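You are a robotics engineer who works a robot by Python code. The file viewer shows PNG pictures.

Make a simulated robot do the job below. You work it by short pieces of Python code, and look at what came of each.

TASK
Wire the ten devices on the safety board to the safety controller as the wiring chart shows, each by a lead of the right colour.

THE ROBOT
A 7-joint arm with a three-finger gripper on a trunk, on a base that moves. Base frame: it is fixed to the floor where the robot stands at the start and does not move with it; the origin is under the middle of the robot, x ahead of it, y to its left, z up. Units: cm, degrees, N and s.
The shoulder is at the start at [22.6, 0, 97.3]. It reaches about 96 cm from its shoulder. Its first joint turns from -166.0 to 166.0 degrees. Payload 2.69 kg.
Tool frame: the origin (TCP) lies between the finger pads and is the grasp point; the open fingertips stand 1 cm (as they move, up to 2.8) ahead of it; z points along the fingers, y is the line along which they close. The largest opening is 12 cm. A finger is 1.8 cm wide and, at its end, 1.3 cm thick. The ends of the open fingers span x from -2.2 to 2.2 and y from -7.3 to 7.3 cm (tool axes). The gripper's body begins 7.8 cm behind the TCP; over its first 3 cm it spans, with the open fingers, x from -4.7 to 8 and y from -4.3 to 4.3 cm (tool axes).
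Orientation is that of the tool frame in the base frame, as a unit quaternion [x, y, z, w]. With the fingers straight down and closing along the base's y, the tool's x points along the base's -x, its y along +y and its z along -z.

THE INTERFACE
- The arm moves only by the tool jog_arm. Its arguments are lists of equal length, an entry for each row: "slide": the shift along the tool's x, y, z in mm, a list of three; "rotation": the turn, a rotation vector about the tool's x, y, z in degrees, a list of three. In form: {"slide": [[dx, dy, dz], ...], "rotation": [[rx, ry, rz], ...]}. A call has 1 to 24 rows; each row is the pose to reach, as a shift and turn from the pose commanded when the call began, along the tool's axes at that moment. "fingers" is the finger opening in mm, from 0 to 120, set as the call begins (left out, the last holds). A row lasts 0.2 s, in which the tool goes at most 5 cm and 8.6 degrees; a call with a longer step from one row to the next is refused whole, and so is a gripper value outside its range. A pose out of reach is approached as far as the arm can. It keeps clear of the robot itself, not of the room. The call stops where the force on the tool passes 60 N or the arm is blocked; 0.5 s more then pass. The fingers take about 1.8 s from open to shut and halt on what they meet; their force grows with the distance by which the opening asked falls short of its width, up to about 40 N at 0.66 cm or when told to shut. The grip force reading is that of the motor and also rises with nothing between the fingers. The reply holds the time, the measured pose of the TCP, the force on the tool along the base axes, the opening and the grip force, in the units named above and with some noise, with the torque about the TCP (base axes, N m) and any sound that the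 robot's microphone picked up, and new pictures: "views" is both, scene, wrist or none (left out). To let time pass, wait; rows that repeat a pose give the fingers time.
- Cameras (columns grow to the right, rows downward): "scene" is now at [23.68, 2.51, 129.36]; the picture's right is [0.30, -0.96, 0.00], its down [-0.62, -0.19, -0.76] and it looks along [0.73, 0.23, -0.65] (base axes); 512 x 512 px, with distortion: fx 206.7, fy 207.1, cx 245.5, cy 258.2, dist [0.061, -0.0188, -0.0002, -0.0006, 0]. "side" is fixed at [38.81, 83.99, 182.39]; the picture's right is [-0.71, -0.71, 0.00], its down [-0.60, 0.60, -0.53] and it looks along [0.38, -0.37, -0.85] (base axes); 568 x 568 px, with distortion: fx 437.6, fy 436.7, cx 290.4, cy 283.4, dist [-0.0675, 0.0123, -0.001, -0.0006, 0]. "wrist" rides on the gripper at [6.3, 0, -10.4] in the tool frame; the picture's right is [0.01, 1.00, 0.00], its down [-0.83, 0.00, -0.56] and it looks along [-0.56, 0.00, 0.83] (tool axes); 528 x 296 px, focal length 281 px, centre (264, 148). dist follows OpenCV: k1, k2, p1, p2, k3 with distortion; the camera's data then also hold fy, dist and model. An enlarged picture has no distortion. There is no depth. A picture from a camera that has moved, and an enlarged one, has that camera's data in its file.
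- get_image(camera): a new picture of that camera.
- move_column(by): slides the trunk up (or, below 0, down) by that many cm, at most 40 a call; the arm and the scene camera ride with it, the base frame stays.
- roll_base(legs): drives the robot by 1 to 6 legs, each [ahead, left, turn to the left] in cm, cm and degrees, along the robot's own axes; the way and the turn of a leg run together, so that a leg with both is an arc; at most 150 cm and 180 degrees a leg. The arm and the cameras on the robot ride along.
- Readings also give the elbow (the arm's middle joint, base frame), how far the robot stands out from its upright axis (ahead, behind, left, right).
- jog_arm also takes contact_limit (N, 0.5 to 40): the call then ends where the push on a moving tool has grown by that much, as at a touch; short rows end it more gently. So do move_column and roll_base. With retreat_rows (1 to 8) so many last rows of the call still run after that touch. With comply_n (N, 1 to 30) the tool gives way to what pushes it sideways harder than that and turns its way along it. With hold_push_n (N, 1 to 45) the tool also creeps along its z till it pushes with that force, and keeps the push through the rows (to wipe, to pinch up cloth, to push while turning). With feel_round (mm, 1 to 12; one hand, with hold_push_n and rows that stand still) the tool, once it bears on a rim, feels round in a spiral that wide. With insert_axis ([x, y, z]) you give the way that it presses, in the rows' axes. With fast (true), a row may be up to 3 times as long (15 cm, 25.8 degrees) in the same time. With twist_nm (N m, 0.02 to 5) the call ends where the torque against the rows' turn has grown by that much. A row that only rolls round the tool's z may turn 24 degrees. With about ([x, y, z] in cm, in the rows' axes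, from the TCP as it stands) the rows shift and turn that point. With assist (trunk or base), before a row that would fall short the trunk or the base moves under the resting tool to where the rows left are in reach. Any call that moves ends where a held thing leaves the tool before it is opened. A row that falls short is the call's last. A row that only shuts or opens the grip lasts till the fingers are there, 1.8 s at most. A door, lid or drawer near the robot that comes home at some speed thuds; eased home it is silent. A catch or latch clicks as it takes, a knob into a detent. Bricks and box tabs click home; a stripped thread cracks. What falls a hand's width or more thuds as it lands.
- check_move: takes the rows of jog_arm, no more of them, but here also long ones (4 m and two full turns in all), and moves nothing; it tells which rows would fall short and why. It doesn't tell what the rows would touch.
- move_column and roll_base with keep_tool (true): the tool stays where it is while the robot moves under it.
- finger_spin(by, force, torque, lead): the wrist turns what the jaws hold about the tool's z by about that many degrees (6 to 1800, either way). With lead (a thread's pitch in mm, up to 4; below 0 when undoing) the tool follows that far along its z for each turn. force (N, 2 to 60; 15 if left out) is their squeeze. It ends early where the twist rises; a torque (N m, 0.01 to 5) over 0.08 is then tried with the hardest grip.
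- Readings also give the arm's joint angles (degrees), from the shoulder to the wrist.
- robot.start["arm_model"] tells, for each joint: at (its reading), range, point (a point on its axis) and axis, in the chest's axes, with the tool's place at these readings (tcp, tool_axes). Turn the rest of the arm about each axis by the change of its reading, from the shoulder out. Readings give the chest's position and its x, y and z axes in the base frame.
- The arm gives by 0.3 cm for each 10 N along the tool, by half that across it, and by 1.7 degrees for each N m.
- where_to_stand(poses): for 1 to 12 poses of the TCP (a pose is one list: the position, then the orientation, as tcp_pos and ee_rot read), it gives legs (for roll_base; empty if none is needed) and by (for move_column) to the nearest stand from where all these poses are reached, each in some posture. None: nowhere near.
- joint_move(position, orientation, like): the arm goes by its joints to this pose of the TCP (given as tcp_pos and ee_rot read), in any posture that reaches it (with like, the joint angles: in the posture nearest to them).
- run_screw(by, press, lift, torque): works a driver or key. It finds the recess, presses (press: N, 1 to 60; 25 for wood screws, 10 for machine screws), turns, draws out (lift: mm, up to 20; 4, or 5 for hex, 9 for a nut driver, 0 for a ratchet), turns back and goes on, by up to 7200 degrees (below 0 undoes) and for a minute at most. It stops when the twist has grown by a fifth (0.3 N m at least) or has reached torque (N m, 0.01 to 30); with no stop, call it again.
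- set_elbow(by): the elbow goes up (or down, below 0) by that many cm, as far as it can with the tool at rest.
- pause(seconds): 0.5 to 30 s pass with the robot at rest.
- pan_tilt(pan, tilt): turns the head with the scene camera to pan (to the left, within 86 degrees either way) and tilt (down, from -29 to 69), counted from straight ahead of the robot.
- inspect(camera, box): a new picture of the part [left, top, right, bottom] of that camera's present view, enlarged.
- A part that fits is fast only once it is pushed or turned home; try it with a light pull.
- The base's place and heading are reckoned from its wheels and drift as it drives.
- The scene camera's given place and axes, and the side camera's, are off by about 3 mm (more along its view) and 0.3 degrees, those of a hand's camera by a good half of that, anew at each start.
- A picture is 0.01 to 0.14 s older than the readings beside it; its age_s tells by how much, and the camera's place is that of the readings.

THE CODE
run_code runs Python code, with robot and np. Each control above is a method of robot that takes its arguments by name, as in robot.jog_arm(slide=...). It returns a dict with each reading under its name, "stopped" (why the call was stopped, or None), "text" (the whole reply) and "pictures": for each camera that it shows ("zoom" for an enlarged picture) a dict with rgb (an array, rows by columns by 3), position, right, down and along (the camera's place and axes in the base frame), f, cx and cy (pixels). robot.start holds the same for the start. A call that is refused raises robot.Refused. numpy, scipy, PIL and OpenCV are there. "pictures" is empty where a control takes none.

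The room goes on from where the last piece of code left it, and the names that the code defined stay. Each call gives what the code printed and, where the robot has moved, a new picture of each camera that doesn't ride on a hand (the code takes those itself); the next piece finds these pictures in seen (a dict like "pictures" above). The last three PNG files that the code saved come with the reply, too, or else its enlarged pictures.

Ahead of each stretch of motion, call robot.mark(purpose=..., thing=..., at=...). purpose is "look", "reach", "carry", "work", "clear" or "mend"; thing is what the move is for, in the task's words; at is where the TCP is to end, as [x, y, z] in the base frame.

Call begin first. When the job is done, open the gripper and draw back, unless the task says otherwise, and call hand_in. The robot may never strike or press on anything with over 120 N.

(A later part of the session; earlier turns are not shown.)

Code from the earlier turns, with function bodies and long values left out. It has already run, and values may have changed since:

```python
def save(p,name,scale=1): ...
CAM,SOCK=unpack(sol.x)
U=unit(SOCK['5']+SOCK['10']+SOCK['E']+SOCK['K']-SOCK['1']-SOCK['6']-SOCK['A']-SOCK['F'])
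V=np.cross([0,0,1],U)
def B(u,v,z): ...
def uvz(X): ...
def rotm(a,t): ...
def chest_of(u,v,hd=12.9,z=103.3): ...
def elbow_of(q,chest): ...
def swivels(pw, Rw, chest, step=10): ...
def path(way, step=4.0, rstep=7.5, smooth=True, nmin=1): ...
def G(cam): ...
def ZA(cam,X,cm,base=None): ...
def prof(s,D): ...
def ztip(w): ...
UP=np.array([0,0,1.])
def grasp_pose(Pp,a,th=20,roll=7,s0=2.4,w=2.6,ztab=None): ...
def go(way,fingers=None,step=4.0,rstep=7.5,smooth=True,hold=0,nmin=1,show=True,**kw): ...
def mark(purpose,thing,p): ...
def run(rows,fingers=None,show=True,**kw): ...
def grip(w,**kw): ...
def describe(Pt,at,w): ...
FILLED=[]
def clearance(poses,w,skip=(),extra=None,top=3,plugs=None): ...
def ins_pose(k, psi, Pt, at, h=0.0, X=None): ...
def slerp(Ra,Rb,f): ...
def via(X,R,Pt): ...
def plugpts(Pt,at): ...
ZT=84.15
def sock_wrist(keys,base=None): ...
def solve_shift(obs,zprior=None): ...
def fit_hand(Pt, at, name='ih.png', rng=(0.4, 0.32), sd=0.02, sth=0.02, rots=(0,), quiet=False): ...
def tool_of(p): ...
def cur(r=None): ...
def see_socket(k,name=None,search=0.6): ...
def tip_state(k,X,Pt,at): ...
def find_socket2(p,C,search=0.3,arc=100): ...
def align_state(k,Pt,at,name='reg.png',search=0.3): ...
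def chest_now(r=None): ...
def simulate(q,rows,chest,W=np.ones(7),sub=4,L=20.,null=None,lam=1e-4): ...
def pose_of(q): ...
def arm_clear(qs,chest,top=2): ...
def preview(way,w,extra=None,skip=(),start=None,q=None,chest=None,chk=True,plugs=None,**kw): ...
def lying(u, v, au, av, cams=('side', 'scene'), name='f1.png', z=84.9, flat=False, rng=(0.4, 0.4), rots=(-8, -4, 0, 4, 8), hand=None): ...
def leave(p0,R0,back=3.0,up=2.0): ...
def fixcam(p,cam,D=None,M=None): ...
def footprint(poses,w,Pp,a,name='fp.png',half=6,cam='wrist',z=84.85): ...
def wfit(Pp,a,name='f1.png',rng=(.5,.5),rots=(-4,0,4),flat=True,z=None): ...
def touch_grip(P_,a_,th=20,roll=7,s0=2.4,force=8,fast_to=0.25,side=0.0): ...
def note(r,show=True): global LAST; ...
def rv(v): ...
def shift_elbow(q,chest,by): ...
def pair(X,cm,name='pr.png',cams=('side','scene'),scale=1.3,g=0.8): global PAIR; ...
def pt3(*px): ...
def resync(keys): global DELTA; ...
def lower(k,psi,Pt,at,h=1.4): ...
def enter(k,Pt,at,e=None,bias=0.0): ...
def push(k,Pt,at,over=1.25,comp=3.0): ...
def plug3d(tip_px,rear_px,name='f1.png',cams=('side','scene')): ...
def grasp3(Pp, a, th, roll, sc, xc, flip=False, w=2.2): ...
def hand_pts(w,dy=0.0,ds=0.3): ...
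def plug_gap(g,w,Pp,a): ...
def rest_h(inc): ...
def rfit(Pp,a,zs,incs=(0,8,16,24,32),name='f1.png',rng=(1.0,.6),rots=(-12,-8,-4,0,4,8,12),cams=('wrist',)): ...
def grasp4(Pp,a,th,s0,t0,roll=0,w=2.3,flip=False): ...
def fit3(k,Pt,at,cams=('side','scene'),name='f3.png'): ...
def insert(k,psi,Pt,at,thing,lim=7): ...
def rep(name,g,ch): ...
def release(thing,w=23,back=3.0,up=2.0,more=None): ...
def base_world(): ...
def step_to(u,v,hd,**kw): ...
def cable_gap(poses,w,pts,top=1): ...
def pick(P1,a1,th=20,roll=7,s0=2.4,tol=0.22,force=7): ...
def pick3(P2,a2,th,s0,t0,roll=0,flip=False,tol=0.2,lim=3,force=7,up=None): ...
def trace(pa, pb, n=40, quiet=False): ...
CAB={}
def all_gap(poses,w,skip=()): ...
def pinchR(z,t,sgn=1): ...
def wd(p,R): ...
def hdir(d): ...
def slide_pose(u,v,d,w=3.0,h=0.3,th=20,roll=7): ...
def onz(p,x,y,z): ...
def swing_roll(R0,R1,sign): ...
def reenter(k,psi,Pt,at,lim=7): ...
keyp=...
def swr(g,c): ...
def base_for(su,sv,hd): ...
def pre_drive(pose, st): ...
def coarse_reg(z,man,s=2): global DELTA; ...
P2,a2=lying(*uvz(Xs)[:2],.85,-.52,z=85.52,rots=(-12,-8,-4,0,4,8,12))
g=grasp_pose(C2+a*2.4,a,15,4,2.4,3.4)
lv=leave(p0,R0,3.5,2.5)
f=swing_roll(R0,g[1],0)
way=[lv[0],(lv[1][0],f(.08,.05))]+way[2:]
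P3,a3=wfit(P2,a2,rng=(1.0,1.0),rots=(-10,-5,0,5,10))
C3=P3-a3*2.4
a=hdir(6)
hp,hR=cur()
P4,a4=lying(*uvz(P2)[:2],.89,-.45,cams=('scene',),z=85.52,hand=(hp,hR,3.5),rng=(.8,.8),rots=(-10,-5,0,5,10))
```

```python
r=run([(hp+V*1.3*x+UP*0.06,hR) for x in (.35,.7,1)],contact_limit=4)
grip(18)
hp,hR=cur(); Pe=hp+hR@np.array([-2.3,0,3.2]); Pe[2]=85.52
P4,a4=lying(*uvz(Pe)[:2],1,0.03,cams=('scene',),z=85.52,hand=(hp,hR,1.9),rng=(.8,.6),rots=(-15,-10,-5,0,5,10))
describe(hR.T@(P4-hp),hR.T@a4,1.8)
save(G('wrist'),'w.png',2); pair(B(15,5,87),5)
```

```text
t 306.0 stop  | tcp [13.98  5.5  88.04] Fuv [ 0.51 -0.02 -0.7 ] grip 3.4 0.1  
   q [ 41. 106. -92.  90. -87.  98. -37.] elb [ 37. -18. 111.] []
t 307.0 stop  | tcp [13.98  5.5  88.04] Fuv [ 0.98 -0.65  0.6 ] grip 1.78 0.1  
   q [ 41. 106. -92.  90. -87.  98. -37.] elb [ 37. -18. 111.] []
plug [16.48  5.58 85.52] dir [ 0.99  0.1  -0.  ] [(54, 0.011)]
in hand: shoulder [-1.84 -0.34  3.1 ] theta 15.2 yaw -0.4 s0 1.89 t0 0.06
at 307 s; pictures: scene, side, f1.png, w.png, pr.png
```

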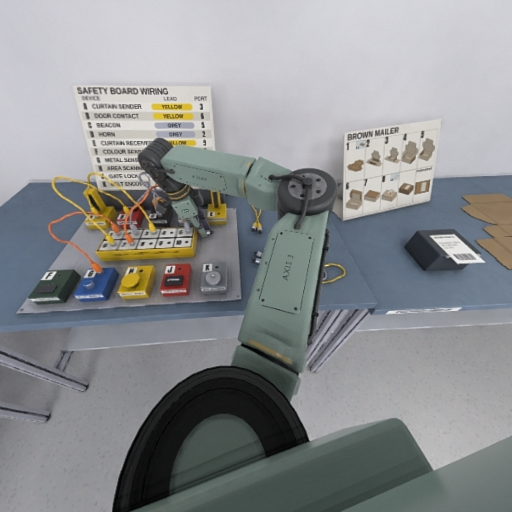

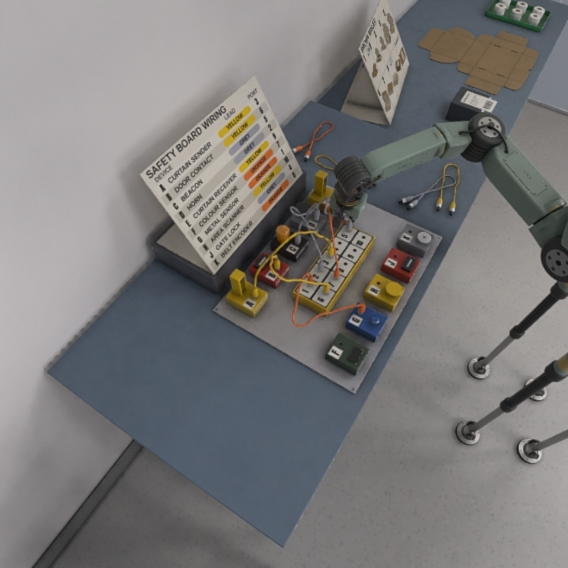

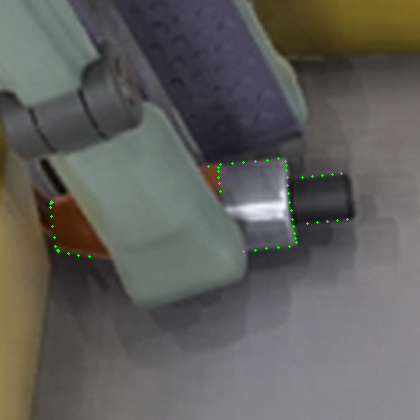

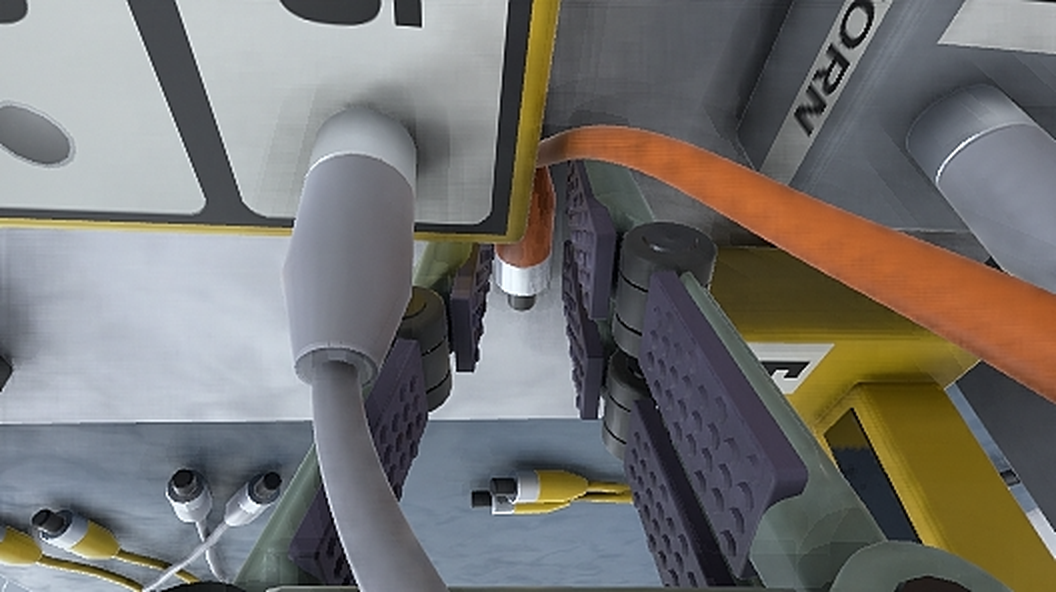

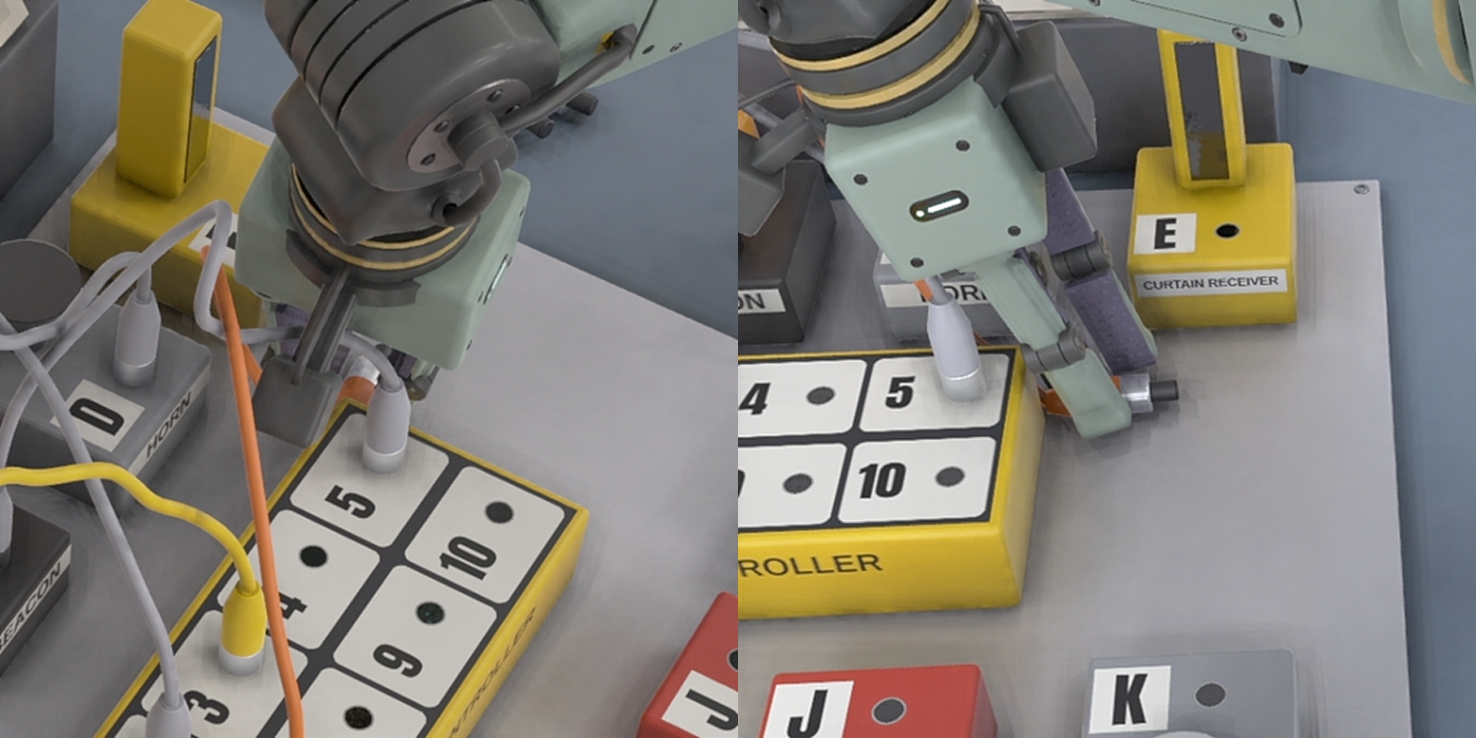

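```python
P4,a4=wfit(P4,a4,rng=(.6,.5),rots=(-4,0,4),z=85.56); Pt,at=hR.T@(P4-hp),hR.T@a4; describe(Pt,at,1.8)
s=-(np.array([0,0,ztip(1.8)])-Pt)@at; d=min(2.36-s,0.5); print(s,d)
```

```text
plug [16.48  5.79 85.56] dir [1.   0.08 0.  ] [(71, 0.012)]
in hand: shoulder [-1.87 -0.12  3.09] theta 14.7 yaw -1.6 s0 1.92 t0 0.07
1.9189926087078042 0.4410073912921957
at 307 s; pictures: f1.png
```

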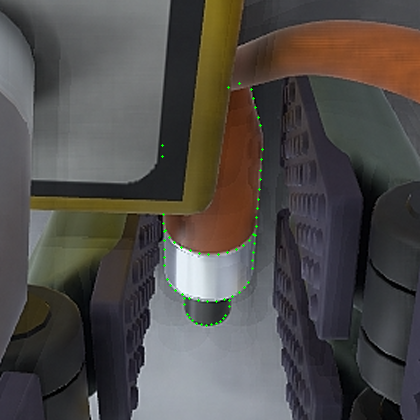

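```python
p1=hp-a4*0.45-hR[:,1]*0.15-UP*0.12
r=run([((hp+p1)/2,hR),(p1,hR),(p1,hR)],contact_limit=4)
hp,hR=cur(); P4,a4=wfit(P4,a4,rng=(.6,.5),rots=(-4,0,4),z=85.56); Pt,at=hR.T@(P4-hp),hR.T@a4; describe(Pt,at,1.8)
```

```text
t 308.2 stop stopped in row 3: the force on the tool changed by as much as was aske | tcp [13.63  5.23 87.89] Fuv [ 1.8  -0.64  0.  ] grip 1.78 0.0  
   q [ 41. 106. -92.  90. -87.  98. -36.] elb [ 37. -18. 111.] []
plug [16.39  5.7  85.56] dir [1.   0.08 0.  ] [(77, 0.008)]
in hand: shoulder [-2.13  0.06  3.06] theta 14.7 yaw -1.5 s0 2.16 t0 0.16
at 308 s; pictures: scene, side, f1.png
```

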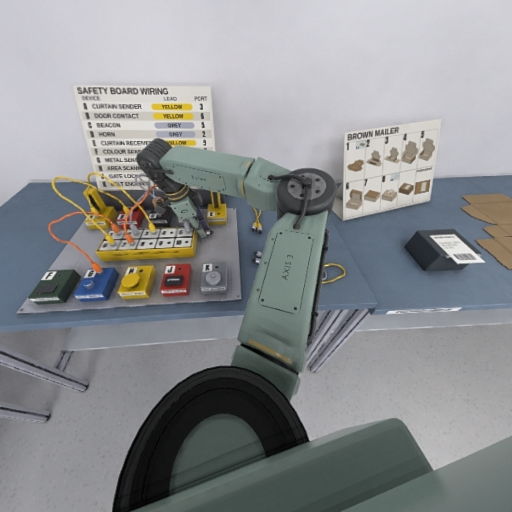

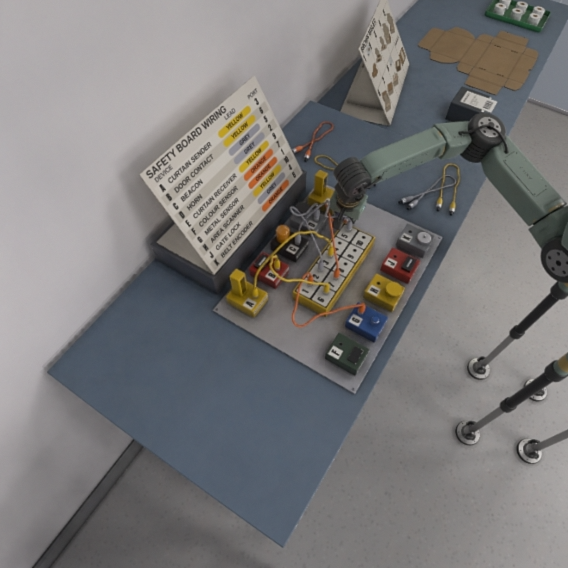

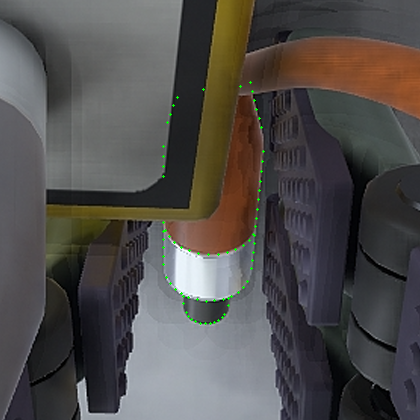

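```python
piv=hp+hR@np.array([0.92,0,ztip(1.8)-4.2]); Rr=rotm(hR[:,1],np.radians(2.8))
if (Rr@(hR[:,2]))@a4>hR[:,2]@a4: Rr=Rr.T
p1=piv+Rr@(hp-piv)+a4*0.02; R1=Rr@hR; describe(R1.T@(P4-p1),R1.T@a4,1.8)
r=run([((hp+p1)/2,slerp(hR,R1,.5)),(p1,R1),(p1,R1)],contact_limit=5)
hp,hR=cur(); P4,a4=wfit(P4,a4,rng=(.4,.4),rots=(-3,0,3),z=85.56); Pt,at=hR.T@(P4-hp),hR.T@a4; describe(Pt,at,1.8)
s=-(np.array([0,0,ztip(1.8)])-Pt)@at
if s>2.27:
    grip(7); Pt,at=fit_hand(Pt*[1,0,1]+[0,.08,0],at,sd=0.03)
```

```text
in hand: shoulder [-2.33  0.06  2.9 ] theta 11.9 yaw -1.5 s0 2.33 t0 0.25
t 309.1 stop  | tcp [13.45  5.18 87.9 ] Fuv [-0.41 -0.   -0.5 ] grip 1.78 0.1  
   q [ 42. 105. -91.  91. -86.  97. -37.] elb [ 38. -18. 111.] []
plug [16.37  5.57 85.56] dir [1.   0.08 0.  ] [(76, 0.007)]
in hand: shoulder [-2.24  0.07  2.84] theta 12.1 yaw -1.7 s0 2.22 t0 0.29
at 309 s; pictures: scene, side, f1.png
```

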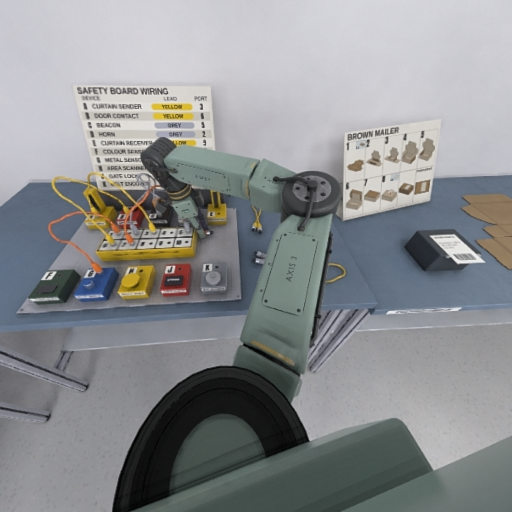

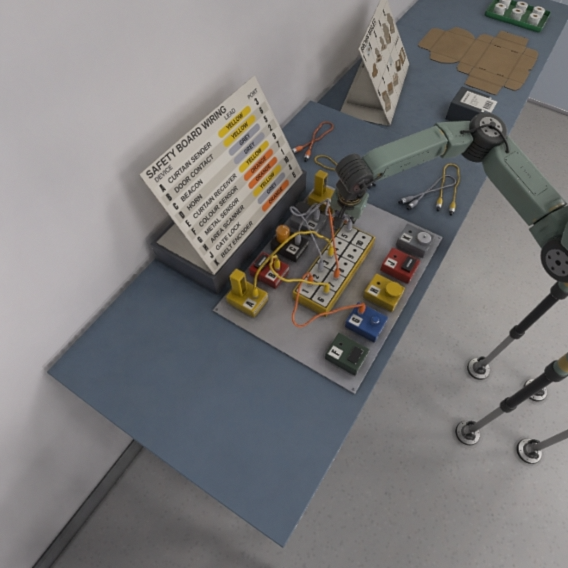

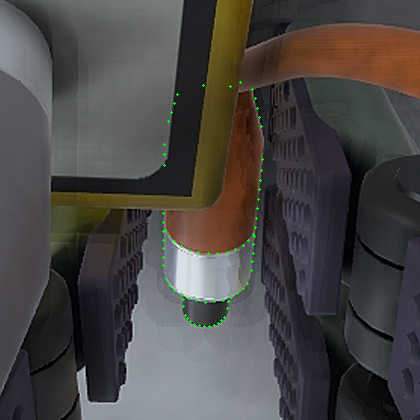

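```python
p1=hp-a4*0.22+UP*0.03
r=run([((hp+p1)/2,hR),(p1,hR),(p1,hR)],contact_limit=5)
hp,hR=cur(); P4,a4=wfit(P4,a4,rng=(.4,.4),rots=(-3,0,3),z=85.56,name=None); Pt,at=hR.T@(P4-hp),hR.T@a4; describe(Pt,at,1.8)
grip(7); Pt,at=fit_hand(Pt*[1,0,1]+[0,.08,0],at,sd=0.03)
```

```text
t 309.9 stop  | tcp [13.44  5.19 87.99] Fuv [ 0.13 -0.75 -0.7 ] grip 1.78 0.1  
   q [ 42. 105. -91.  90. -86.  97. -36.] elb [ 38. -18. 110.] []
plug [16.5   5.75 85.56] dir [1.   0.09 0.01] [(78, 0.008)]
in hand: shoulder [-2.57  0.03  3.07] theta 12.0 yaw -1.0 s0 2.60 t0 0.14
t 310.9 stop  | tcp [13.44  5.2  87.98] Fuv [ 0.54 -0.33 -0.8 ] grip 1.52 31.8  
   q [ 42. 105. -91.  90. -86.  97. -36.] elb [ 38. -18. 111.] []
in hand: shoulder [-2.55 -0.01  3.03] theta 11.2 yaw -2.0 s0 2.58 t0 0.11
   n 76 med 0.007
at 311 s; pictures: scene, side, ih.png
```

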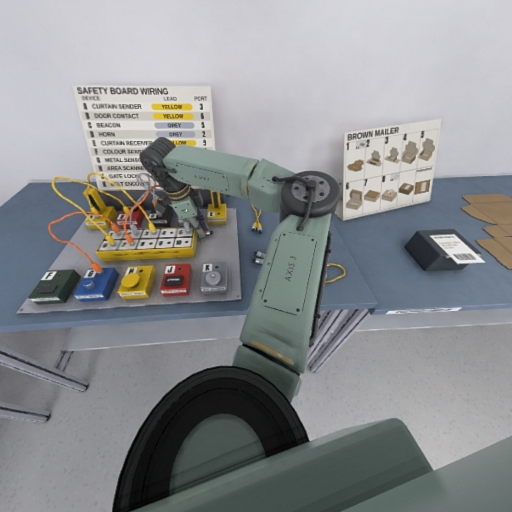

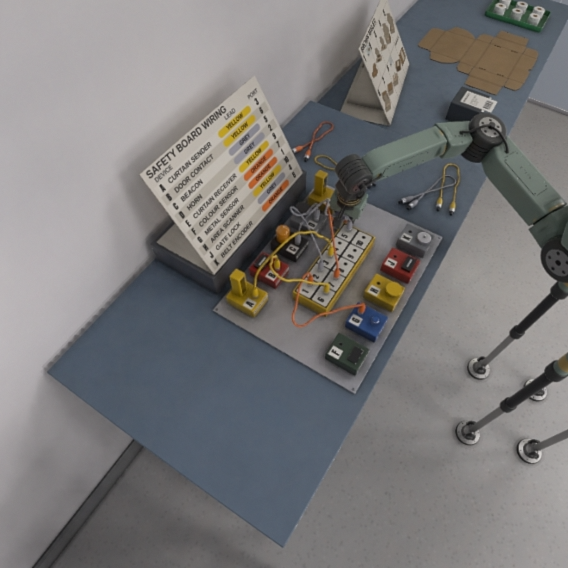

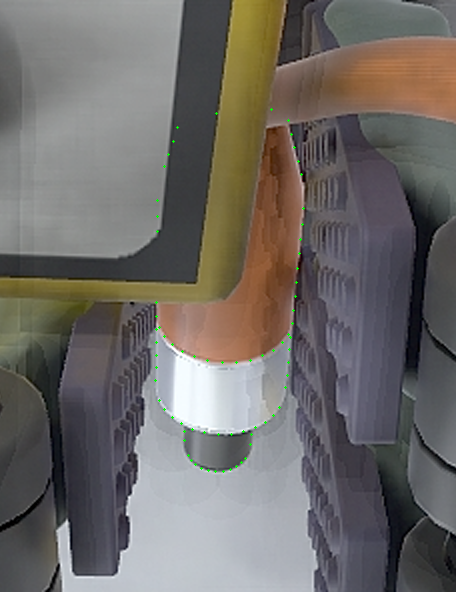

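```python
cz=chest_now()[0][2]
def fam(g,c,zmin=96):
    return [(s,np.round(q[[0,1,3,4,5,6]]).astype(int).tolist()) for s,q in swivels(g[0],g[1],c) if q[5]>0 and s>=0 and elbow_of(q,c)[2]>zmin]
for (su,sv) in [(23.4,-50),(15,-60),(10,-65),(5,-68),(0,-70),(-5,-68),(-15,-68)]:
    c=chest_of(*base_for(su,sv,24.2),cz); print((su,sv),'G3',swr(keyp['G3'],c),'Y4',swr(keyp['Y4'],c),'4',swr(keyp['4'],c),'J',swr(keyp['J'],c),'E',swr(keyp['E'],c),'9',swr(keyp['9'],c),'p20',swr(keyp['p20'],c))
    for psi in (0,10,20):
        o=fam(ins_pose('F',psi,Pt,at),c); print('    F',psi,o[:1],o[-1:])
```

```text
(23.4, -50) G3 60..110 Y4 60..110 4 60..90 J - E 50..100 9 60..70 p20 60..90
    F 0 [(50, [-17, 118, 113, -129, 111, 135])] [(50, [-17, 118, 113, -129, 111, 135])]
    F 10 [(50, [-11, 119, 121, -137, 106, 133])] [(60, [-7, 112, 121, -144, 111, 126])]
    F 20 [(50, [-4, 121, 128, -146, 99, 131])] [(70, [3, 104, 128, -159, 107, 115])]
(15, -60) G3 50..130 Y4 50..110 4 60..100 J - E 40..110 9 60..90 p20 60..100
    F 0 [(50, [3, 119, 120, -140, 102, 131])] [(80, [12, 95, 120, -163, 115, 107])]
    F 10 [(50, [10, 120, 126, -149, 95, 129])] [(70, [17, 104, 126, -161, 102, 113])]
    F 20 [(50, [18, 121, 131, -160, 86, 128])] [(60, [22, 113, 131, -163, 89, 119])]
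(10, -65) G3 30..130 Y4 30..100 4 60..100 J 80..100 E 30..110 9 50..90 p20 50..110
    F 0 [(50, [13, 120, 122, -146, 96, 129])] [(70, [21, 103, 122, -159, 104, 113])]
    F 10 [(50, [21, 120, 127, -156, 87, 127])] [(60, [25, 112, 127, -160, 91, 119])]
    F 20 [] []
(5, -68) G3 40..150 Y4 40..100 4 70..100 J 60..100 E 30..120 9 50..90 p20 40..120
    F 0 [(50, [23, 120, 124, -152, 91, 128])] [(70, [30, 104, 124, -162, 98, 112])]
    F 10 [(50, [30, 121, 129, -162, 81, 127])] [(50, [30, 121, 129, -162, 81, 127])]
    F 20 [] []
(0, -70) G3 - Y4 - 4 70..100 J 60..100 E 40..130 9 50..100 p20 30..140
    F 0 [(50, [31, 120, 127, -157, 86, 127])] [(60, [36, 112, 127, -161, 90, 119])]
    F 10 [] []
    F 20 [] []
(-5, -68) G3 - Y4 - 4 70..100 J 50..100 E 40..140 9 50..100 p20 40..140
    F 0 [(50, [40, 122, 134, -161, 86, 128])] [(50, [40, 122, 134, -161, 86, 128])]
    F 10 [] []
    F 20 [] []
(-15, -68) G3 - Y4 - 4 50..110 J 50..100 E - 9 60..100 p20 30..140
    F 0 [] []
    F 10 [] []
    F 20 [(50, [75, 122, 138, 161, 49, 133])] [(50, [75, 122, 138, 161, 49, 133])]
at 311 s; pictures: none, as the robot has not moved
```

```python
psi=15; ip,iR=ins_pose('F',psi,Pt,at); p0,R0=cur(); f=swing_roll(R0,iR,0)
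way=[(p0+U*1.6+UP*1.5,R0),via(B(19.5,5,94),R0,Pt),via(B(17,-2,103),f(.1,.15),Pt),via(B(6,-11,107),f(.3,.45),Pt),via(B(-8,-14,104.5),f(.6,.8),Pt),via(B(-18,-13.5,98),f(.9,1),Pt),(ip+UP*3.3,iR)]
for p,R in way: print('rear-7 %.1f'%np.linalg.norm(p+R@(Pt-at*4)-SOCK['7']-UP*4),end='; ')
preview(way+[(ip,iR)],1.5,skip=('devF','board'))
rows=path([(p0,R0)]+way); print(len(rows),all_gap(rows[3:],1.5,skip=('O3',)))
```

```text
swing 77 roll 89
rear-7 21.6; rear-7 21.9; rear-7 21.0; rear-7 18.9; rear-7 18.5; rear-7 19.1; rear-7 18.3;  hand [('fF', 0.69), ('ctrl', 1.51), ('devG', 1.95)] arm [('fH', 12.6), ('table', 13.2)] 
 q end [  -4.  114. -113.  125. -147.  107.  126.] elbow [ 11. -18. 114.] lowest [ 39. -19. 112.] q1max 55.0 q4max 126.0 q6 98.0 107.0 maxstep 12.0 miss 0.00
22 every row is in reach
21 [(5.1, 'C5', [7.0, 0.6, 4.9]), (5.6, 'G1', [-1.7, 6.6, 6.4])]
at 311 s; pictures: scene, side
```

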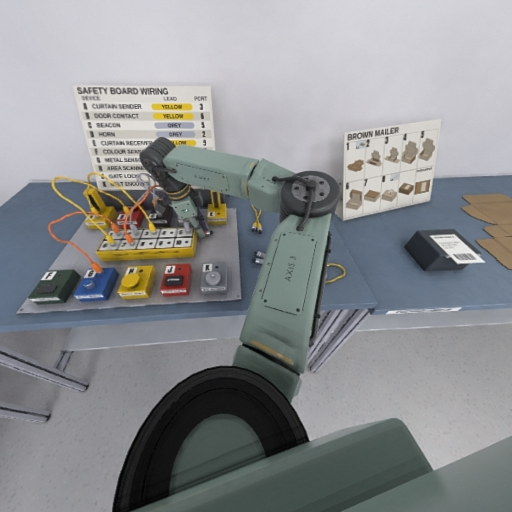

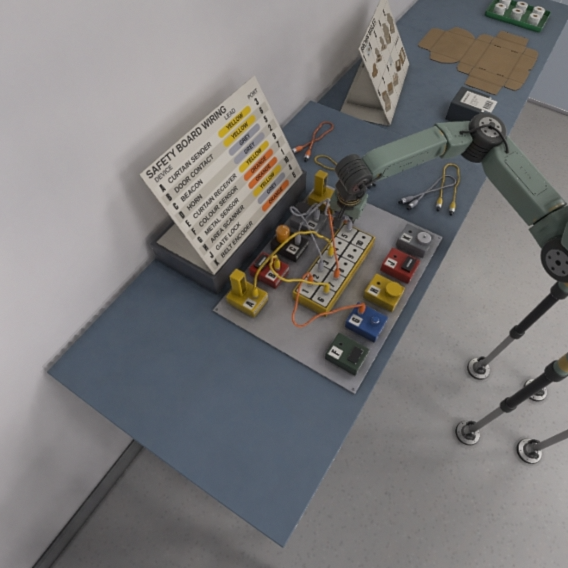

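```python
way=[(p0+U*1.6+UP*1.5,R0),via(B(21,4.5,95),R0,Pt),via(B(18,-4,105),f(.1,.15),Pt),via(B(5,-14,110),f(.3,.45),Pt),via(B(-12,-16,108),f(.58,.8),Pt),via(B(-22.5,-14,100.5),f(.88,1),Pt),(ip+UP*3.3,iR)]
for p,R in way: print('rear-7 %.1f'%np.linalg.norm(p+R@(Pt-at*4)-SOCK['7']-UP*4),end='; ')
o=preview(way+[(ip,iR)],1.5,skip=('devF','board'))
```

```text
rear-7 21.6; rear-7 23.2; rear-7 22.9; rear-7 22.3; rear-7 23.5; rear-7 23.8; rear-7 18.3;  hand [('fF', 0.69), ('ctrl', 1.74), ('devG', 1.95)] arm [('fH', 12.2), ('table', 13.1)] 
 q end [  -3.  112. -112.  125. -148.  107.  125.] elbow [ 11. -18. 114.] lowest [ 40. -19. 112.] q1max 58.0 q4max 125.0 q6 98.0 109.0 maxstep 12.0 miss 0.00
23 every row is in reach
at 311 s; pictures: scene, side
```

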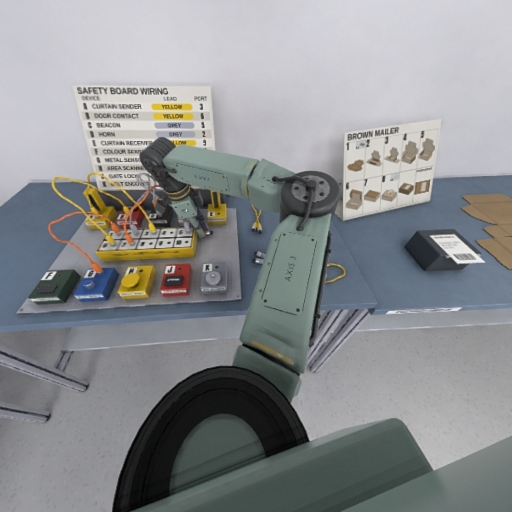

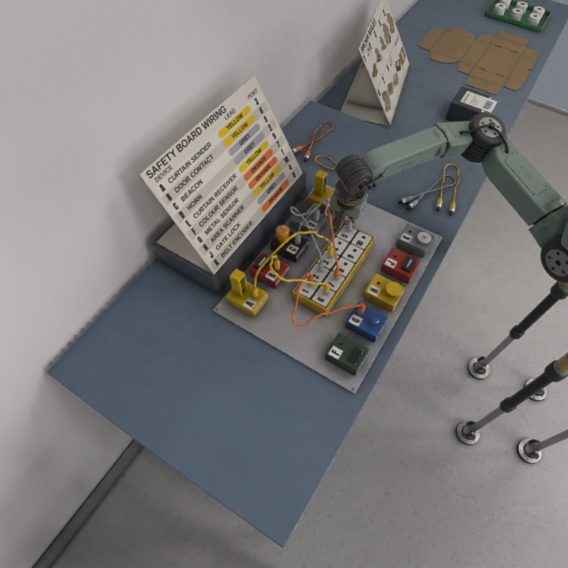

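```python
mark('carry','orange lead of port 7 to device F',ip+UP*3.3)
r=go(way[:4],step=3,rstep=6)
pair(B(0,-3,100),20)
```

```text
t 314.2 stop  | tcp [  2.82 -14.65 112.99] Fuv [-0.12  0.34 -0.1 ] grip 1.52 31.2  
   q [ 43. 124. -55. 112. -73. 108.  30.] elb [ 36. -24. 123.] []
   err [-0.54 -0.39 -0.02] 0.27
at 314 s; pictures: scene, side, pr.png
```

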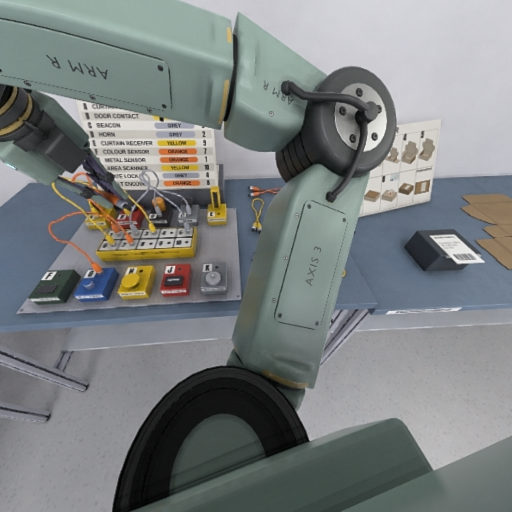

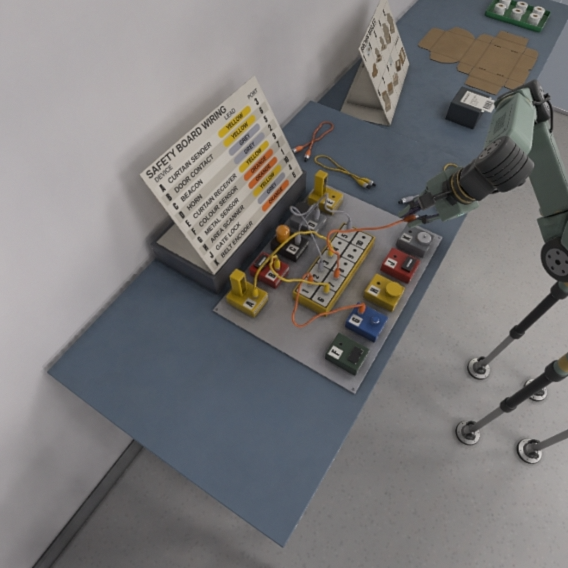

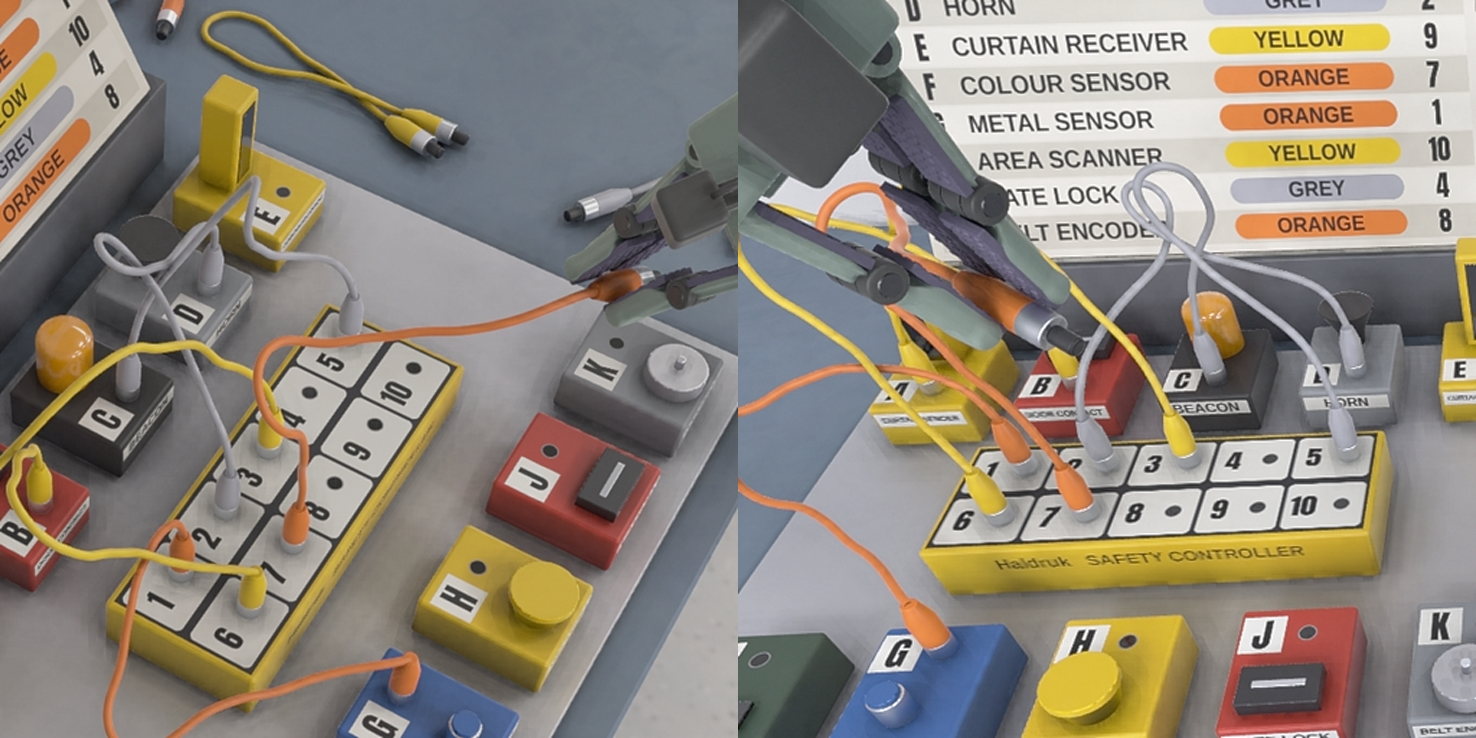

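```python
preview(way[4:]+[(ip,iR)],1.5,skip=('devF','board'),chk=False)
r=go(way[4:],step=3,rstep=6,hold=2)
Pt,at=fit_hand(Pt,at,sd=.03)
resync(['F'])
Pt,at=fit3('F',Pt,at)
pair(B(-13,-8,95),17)
```

```text
hand [('fF', 0.69), ('devG', 1.95), ('fG', 3.11)] arm [('fH', 12.2), ('table', 13.1)] 
 q end [  -4.  112. -112.  125. -148.  108.  125.] elbow [ 11. -18. 114.] lowest [ 11. -18. 114.] q1max 38.0 q4max 125.0 q6 103.0 108.0 maxstep 9.0 miss 0.01
t 317.9 stop  | tcp [-19.8  -14.27  94.52] Fuv [0.02 0.1  0.4 ] grip 1.49 31.5  
   q [   0.  113. -106.  126. -147.  107.  120.] elb [ 13. -18. 114.] []
   err [-0.02  0.04  0.34] 0.49
in hand: shoulder [-2.54  0.02  3.01] theta 10.8 yaw -1.1 s0 2.57 t0 0.11
   n 91 med 0.008
   F [-0.3  -0.11] 0.52
   shift [-0.3  -0.11 -0.  ]
   side socket F off [ 0. -0.] score 0.86
   scene socket F off [-0.77 -0.07] score 0.00
plug [-20.05 -11.9   91.61] dir [ 0.01  0.02 -1.  ] [(91, 0.01), (44, 0.013)]
in hand: shoulder [-2.39  0.02  2.82] theta 12.1 yaw -0.9 s0 2.38 t0 0.33
at 318 s; pictures: scene, side, ih.png, f3.png, pr.png
```

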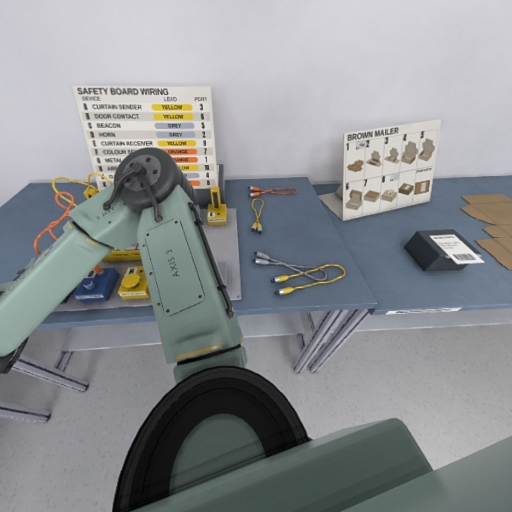

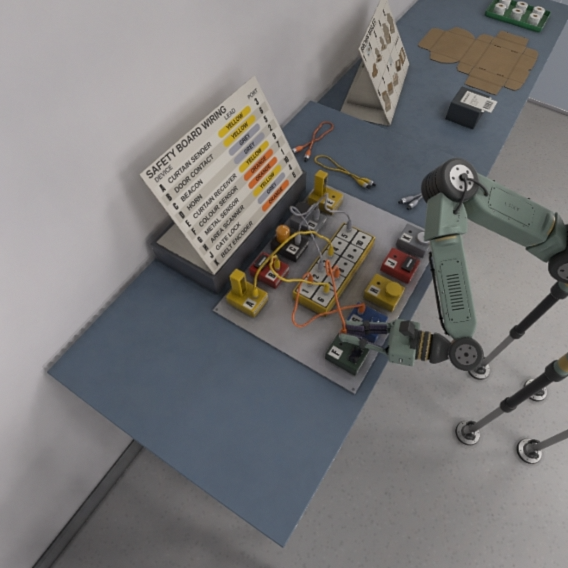

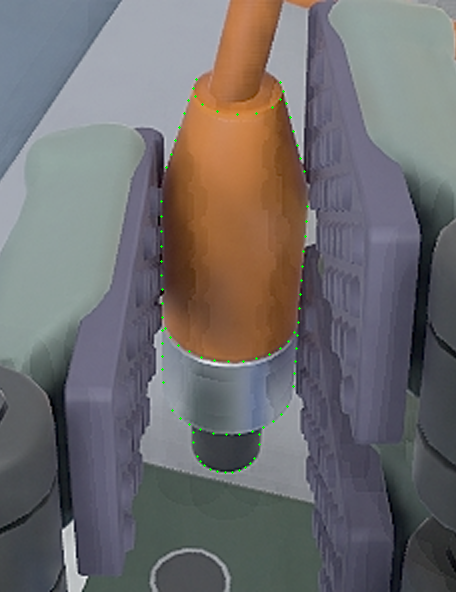

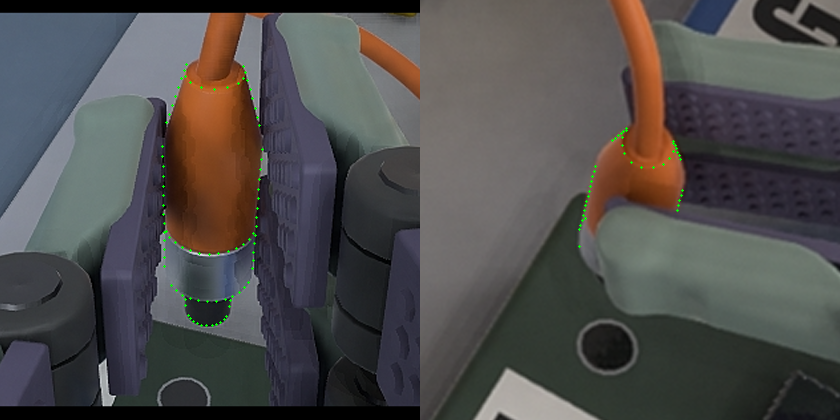

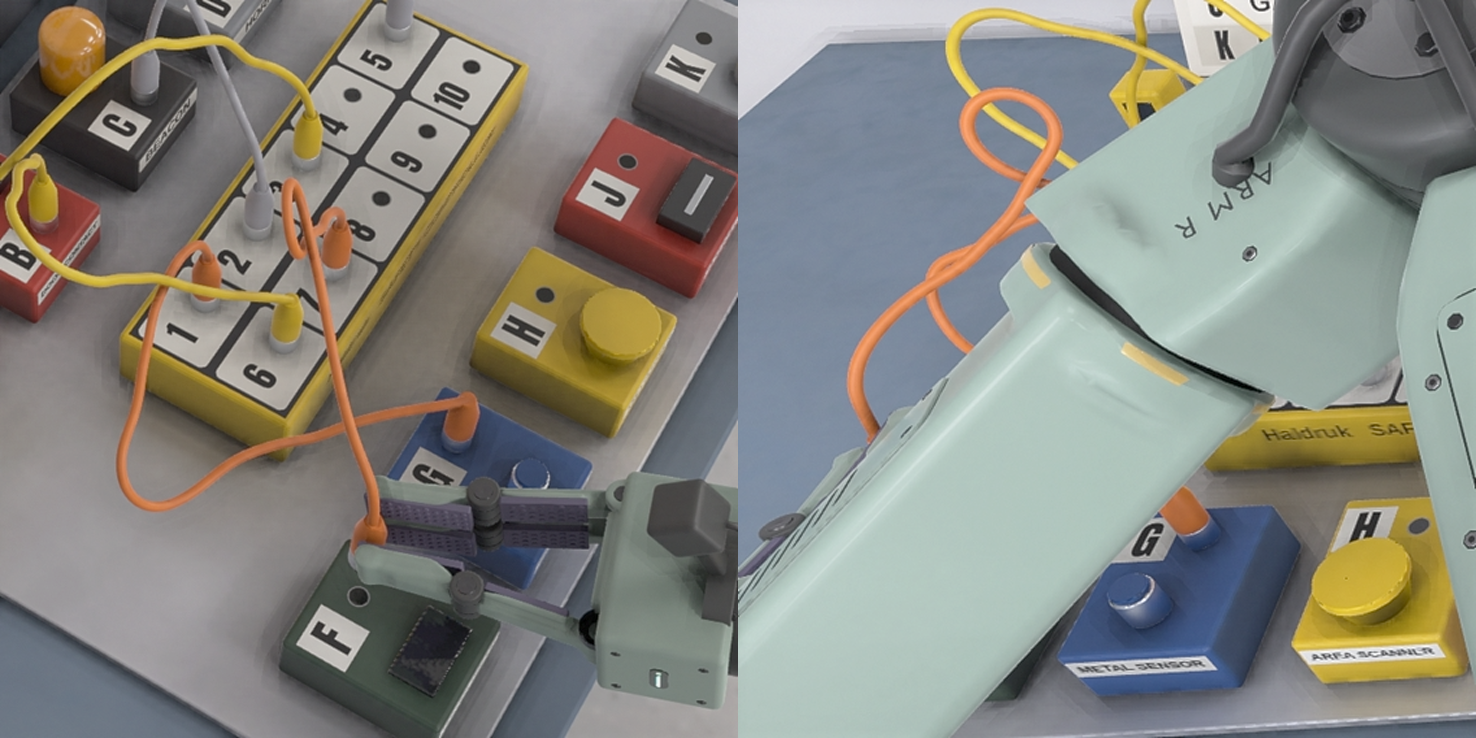

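```python
def insert2(k,psi,Pt,at,thing,refit=True):
    ip,iR=ins_pose(k,psi,Pt,at); p0,R0=cur(); h0=(p0-ip)[2]; mark('work',thing,ip)
    rows=path([(p0,R0),(ip+UP*max(1.9,h0-0.8),iR),(ip+UP*1.45,iR)],step=0.7,rstep=2); run(rows,show=False)
    hp,hR=cur(); print('   tip - socket',(hp+hR@(Pt+at*1.04)-SOCK[k])@np.c_[U,V,UP])
    ip,iR=ins_pose(k,psi,Pt,at)
    rows=[(ip+UP*1.3,iR)]+[(ip+UP*h,iR) for h in np.arange(1.17,-0.25,-0.13)]
    r=run(rows,contact_limit=7); hp,hR=cur(); d=(hp+hR@Pt-SOCK[k])@np.c_[U,V,UP]; print('   shoulder - socket',d)
    if d[2]<0.78: return push(k,Pt,at)
    return False
ok=insert2('F',psi,Pt,at,'orange lead of port 7 into device F'); print(ok,FILLED)
save(ZA('side',SOCK['F']+UP*2,5),'z.png',1.3); save(G('wrist'),'w.png',2)
```

```text
tip - socket [-0.03  0.    0.53]
t 321.9 stop stopped in row 10: the force on the tool changed by as much as was ask | tcp [-19.66 -14.27  91.74] Fuv [ 2.51  1.04 -0.2 ] grip 1.53 30.9  
   q [  -2.  110. -110.  124. -148.  108.  123.] elb [ 12. -17. 113.] []
   shoulder - socket [0.02 0.17 0.68]
t 324.5 stop  | tcp [-19.76 -14.23  91.12] Fuv [3.22 0.98 0.3 ] grip 1.53 30.6 HEARD snap 
   q [  -3.  109. -110.  124. -149.  109.  123.] elb [ 12. -17. 112.] []
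   shoulder - socket [ 0.02  0.16 -0.08] lean [0.28 0.23]
True ['A', 'C', '5', '2', 'D', '1', 'G', 'B', '6', '3', '7', 'F']
at 324 s; pictures: scene, side, z.png, w.png
```

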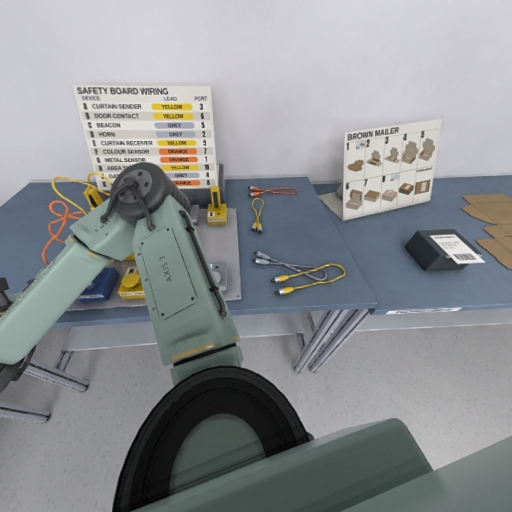

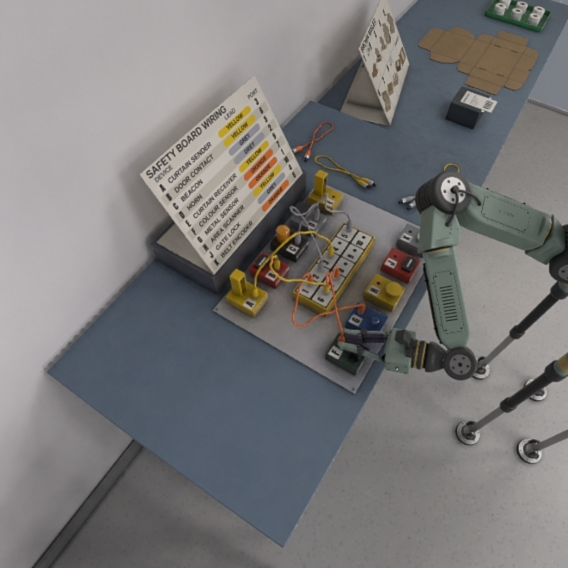

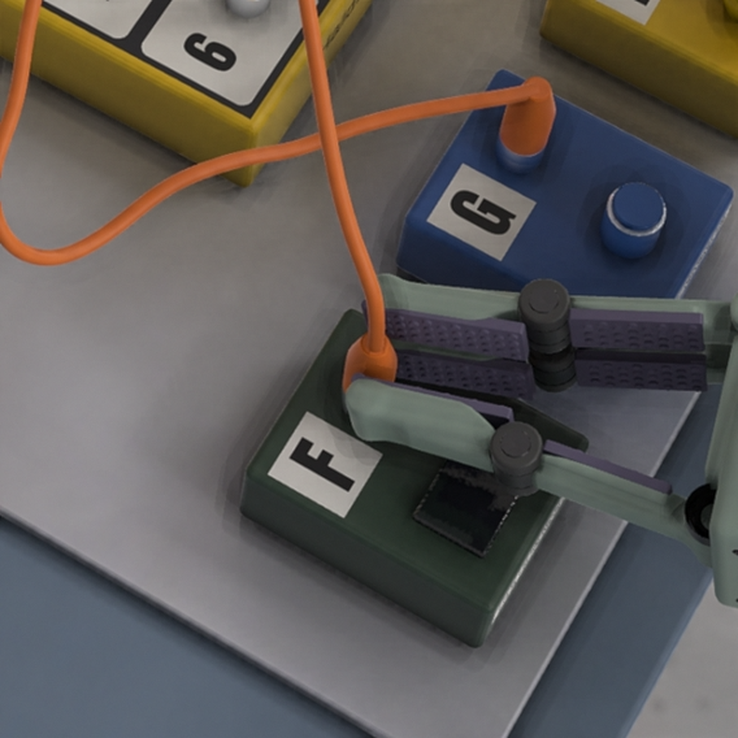

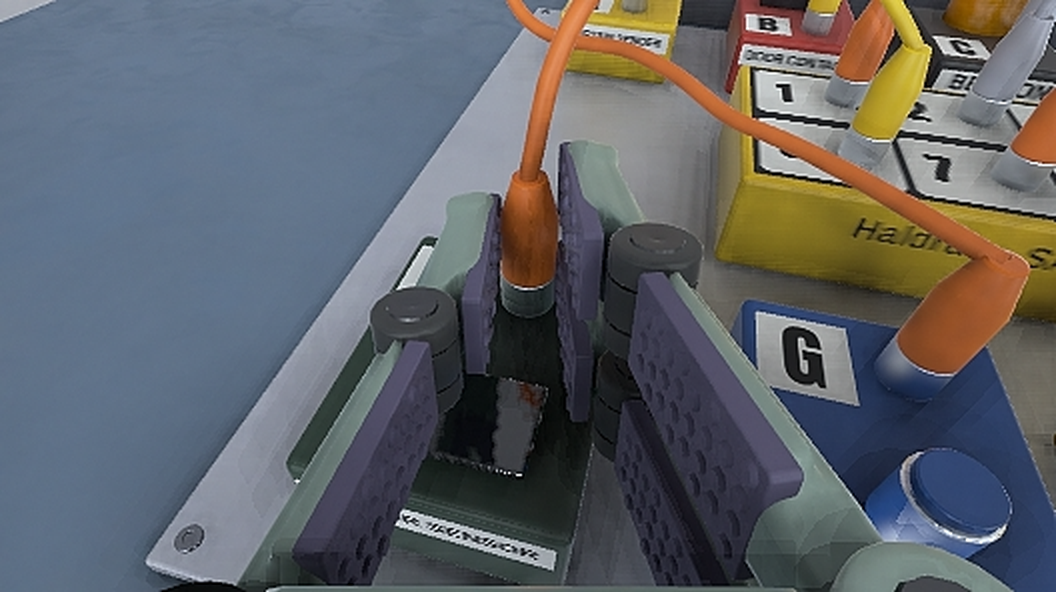

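```python
CAB.pop('O3',None)
Pga,aga=lying(31.8,-4.9,-.85,.52,name='f1.png'); Pgb,agb=lying(31.2,-7.8,-.97,.22,name='f2.png')
Pya,aya=lying(35.6,-15.2,-.98,-.17,name=None); Pyb,ayb=lying(35.9,-19.2,-.97,-.22,name=None)
for s in (0,1,2,2.86,4.03): 
    X=Pga-aga*s; d=X-Pgb; print(s,np.linalg.norm(d-agb*(d@agb)).round(2),(-d@agb).round(2))
```

```text
plug [31.71 -4.77 84.91] dir [-0.84  0.55 -0.  ] [(96, 0.015), (98, 0.01)]
plug [30.77 -7.67 84.98] dir [-0.97  0.24  0.01] [(76, 0.027), (98, 0.016)]
plug [ 35.38 -15.18  84.9 ] dir [-0.97 -0.23  0.  ] [(19, 0.049), (85, 0.006)]
plug [ 35.87 -19.14  84.9 ] dir [-0.98 -0.22  0.01] [(68, 0.029), (84, 0.006)]
0 3.05 0.21
1 2.72 1.16
2 2.39 2.1
2.86 2.11 2.92
4.03 1.73 4.02
at 324 s; pictures: f1.png, f2.png
```

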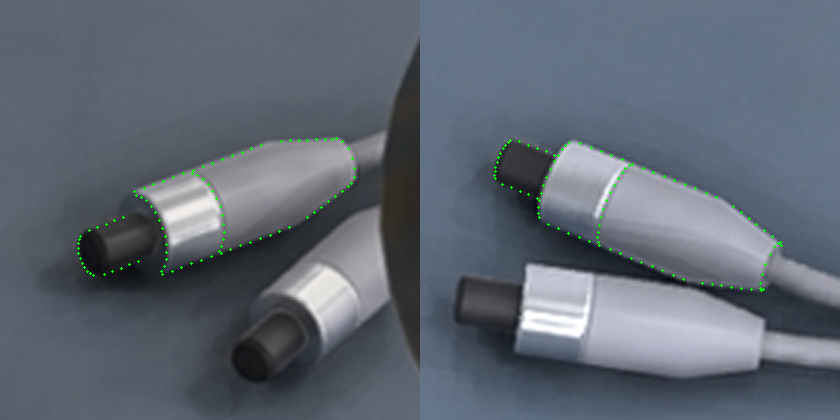

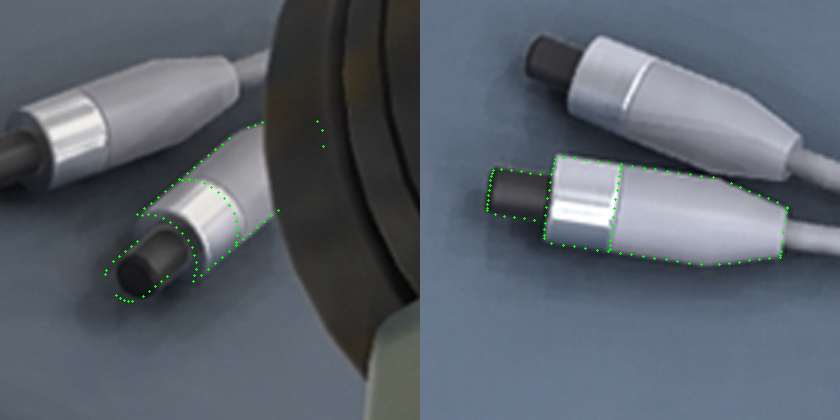

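```python
Pgb[2]=84.9
gs=grasp_pose(Pgb,agb,20,7,-0.7,2.2,ZT); g=grasp_pose(Pgb,agb,20,7,2.4,2.2,ZT)
p0,R0=cur(); lv=leave(p0,R0,3.5,2.5); f=swing_roll(R0,gs[1],0)
way=[lv[0],(lv[1][0],f(.06,.02)),(B(-10,-20,101),f(.35,.2)),(B(8,-16,102),f(.7,.55)),(B(24,-9,97),f(.95,.9)),(gs[0]+UP*3.0,gs[1])]
preview(way+[gs,g],2.2,skip=('plugF','devF','table'))
rows=path([(p0,R0)]+way); print(len(rows),all_gap(rows,2.2))
```

```text
swing 75 roll 137
 hand [('fF', 1.82), ('board', 2.42), ('devG', 3.37)] arm [('table', 3.7), ('board', 11.7)] 
 q end [ 81.  67. -59. 110. -83. 115. 145.] elbow [ 54. -35.  89.] lowest [ 54. -35.  89.] q1max 81.0 q4max 142.0 q6 108.0 115.0 maxstep 9.0 miss 0.00
24 every row is in reach
23 [(5.6, 'G1', [-0.0, 7.6, 5.5]), (13.3, 'B6', [3.3, 12.4, 11.9])]
at 324 s; pictures: scene, side
```

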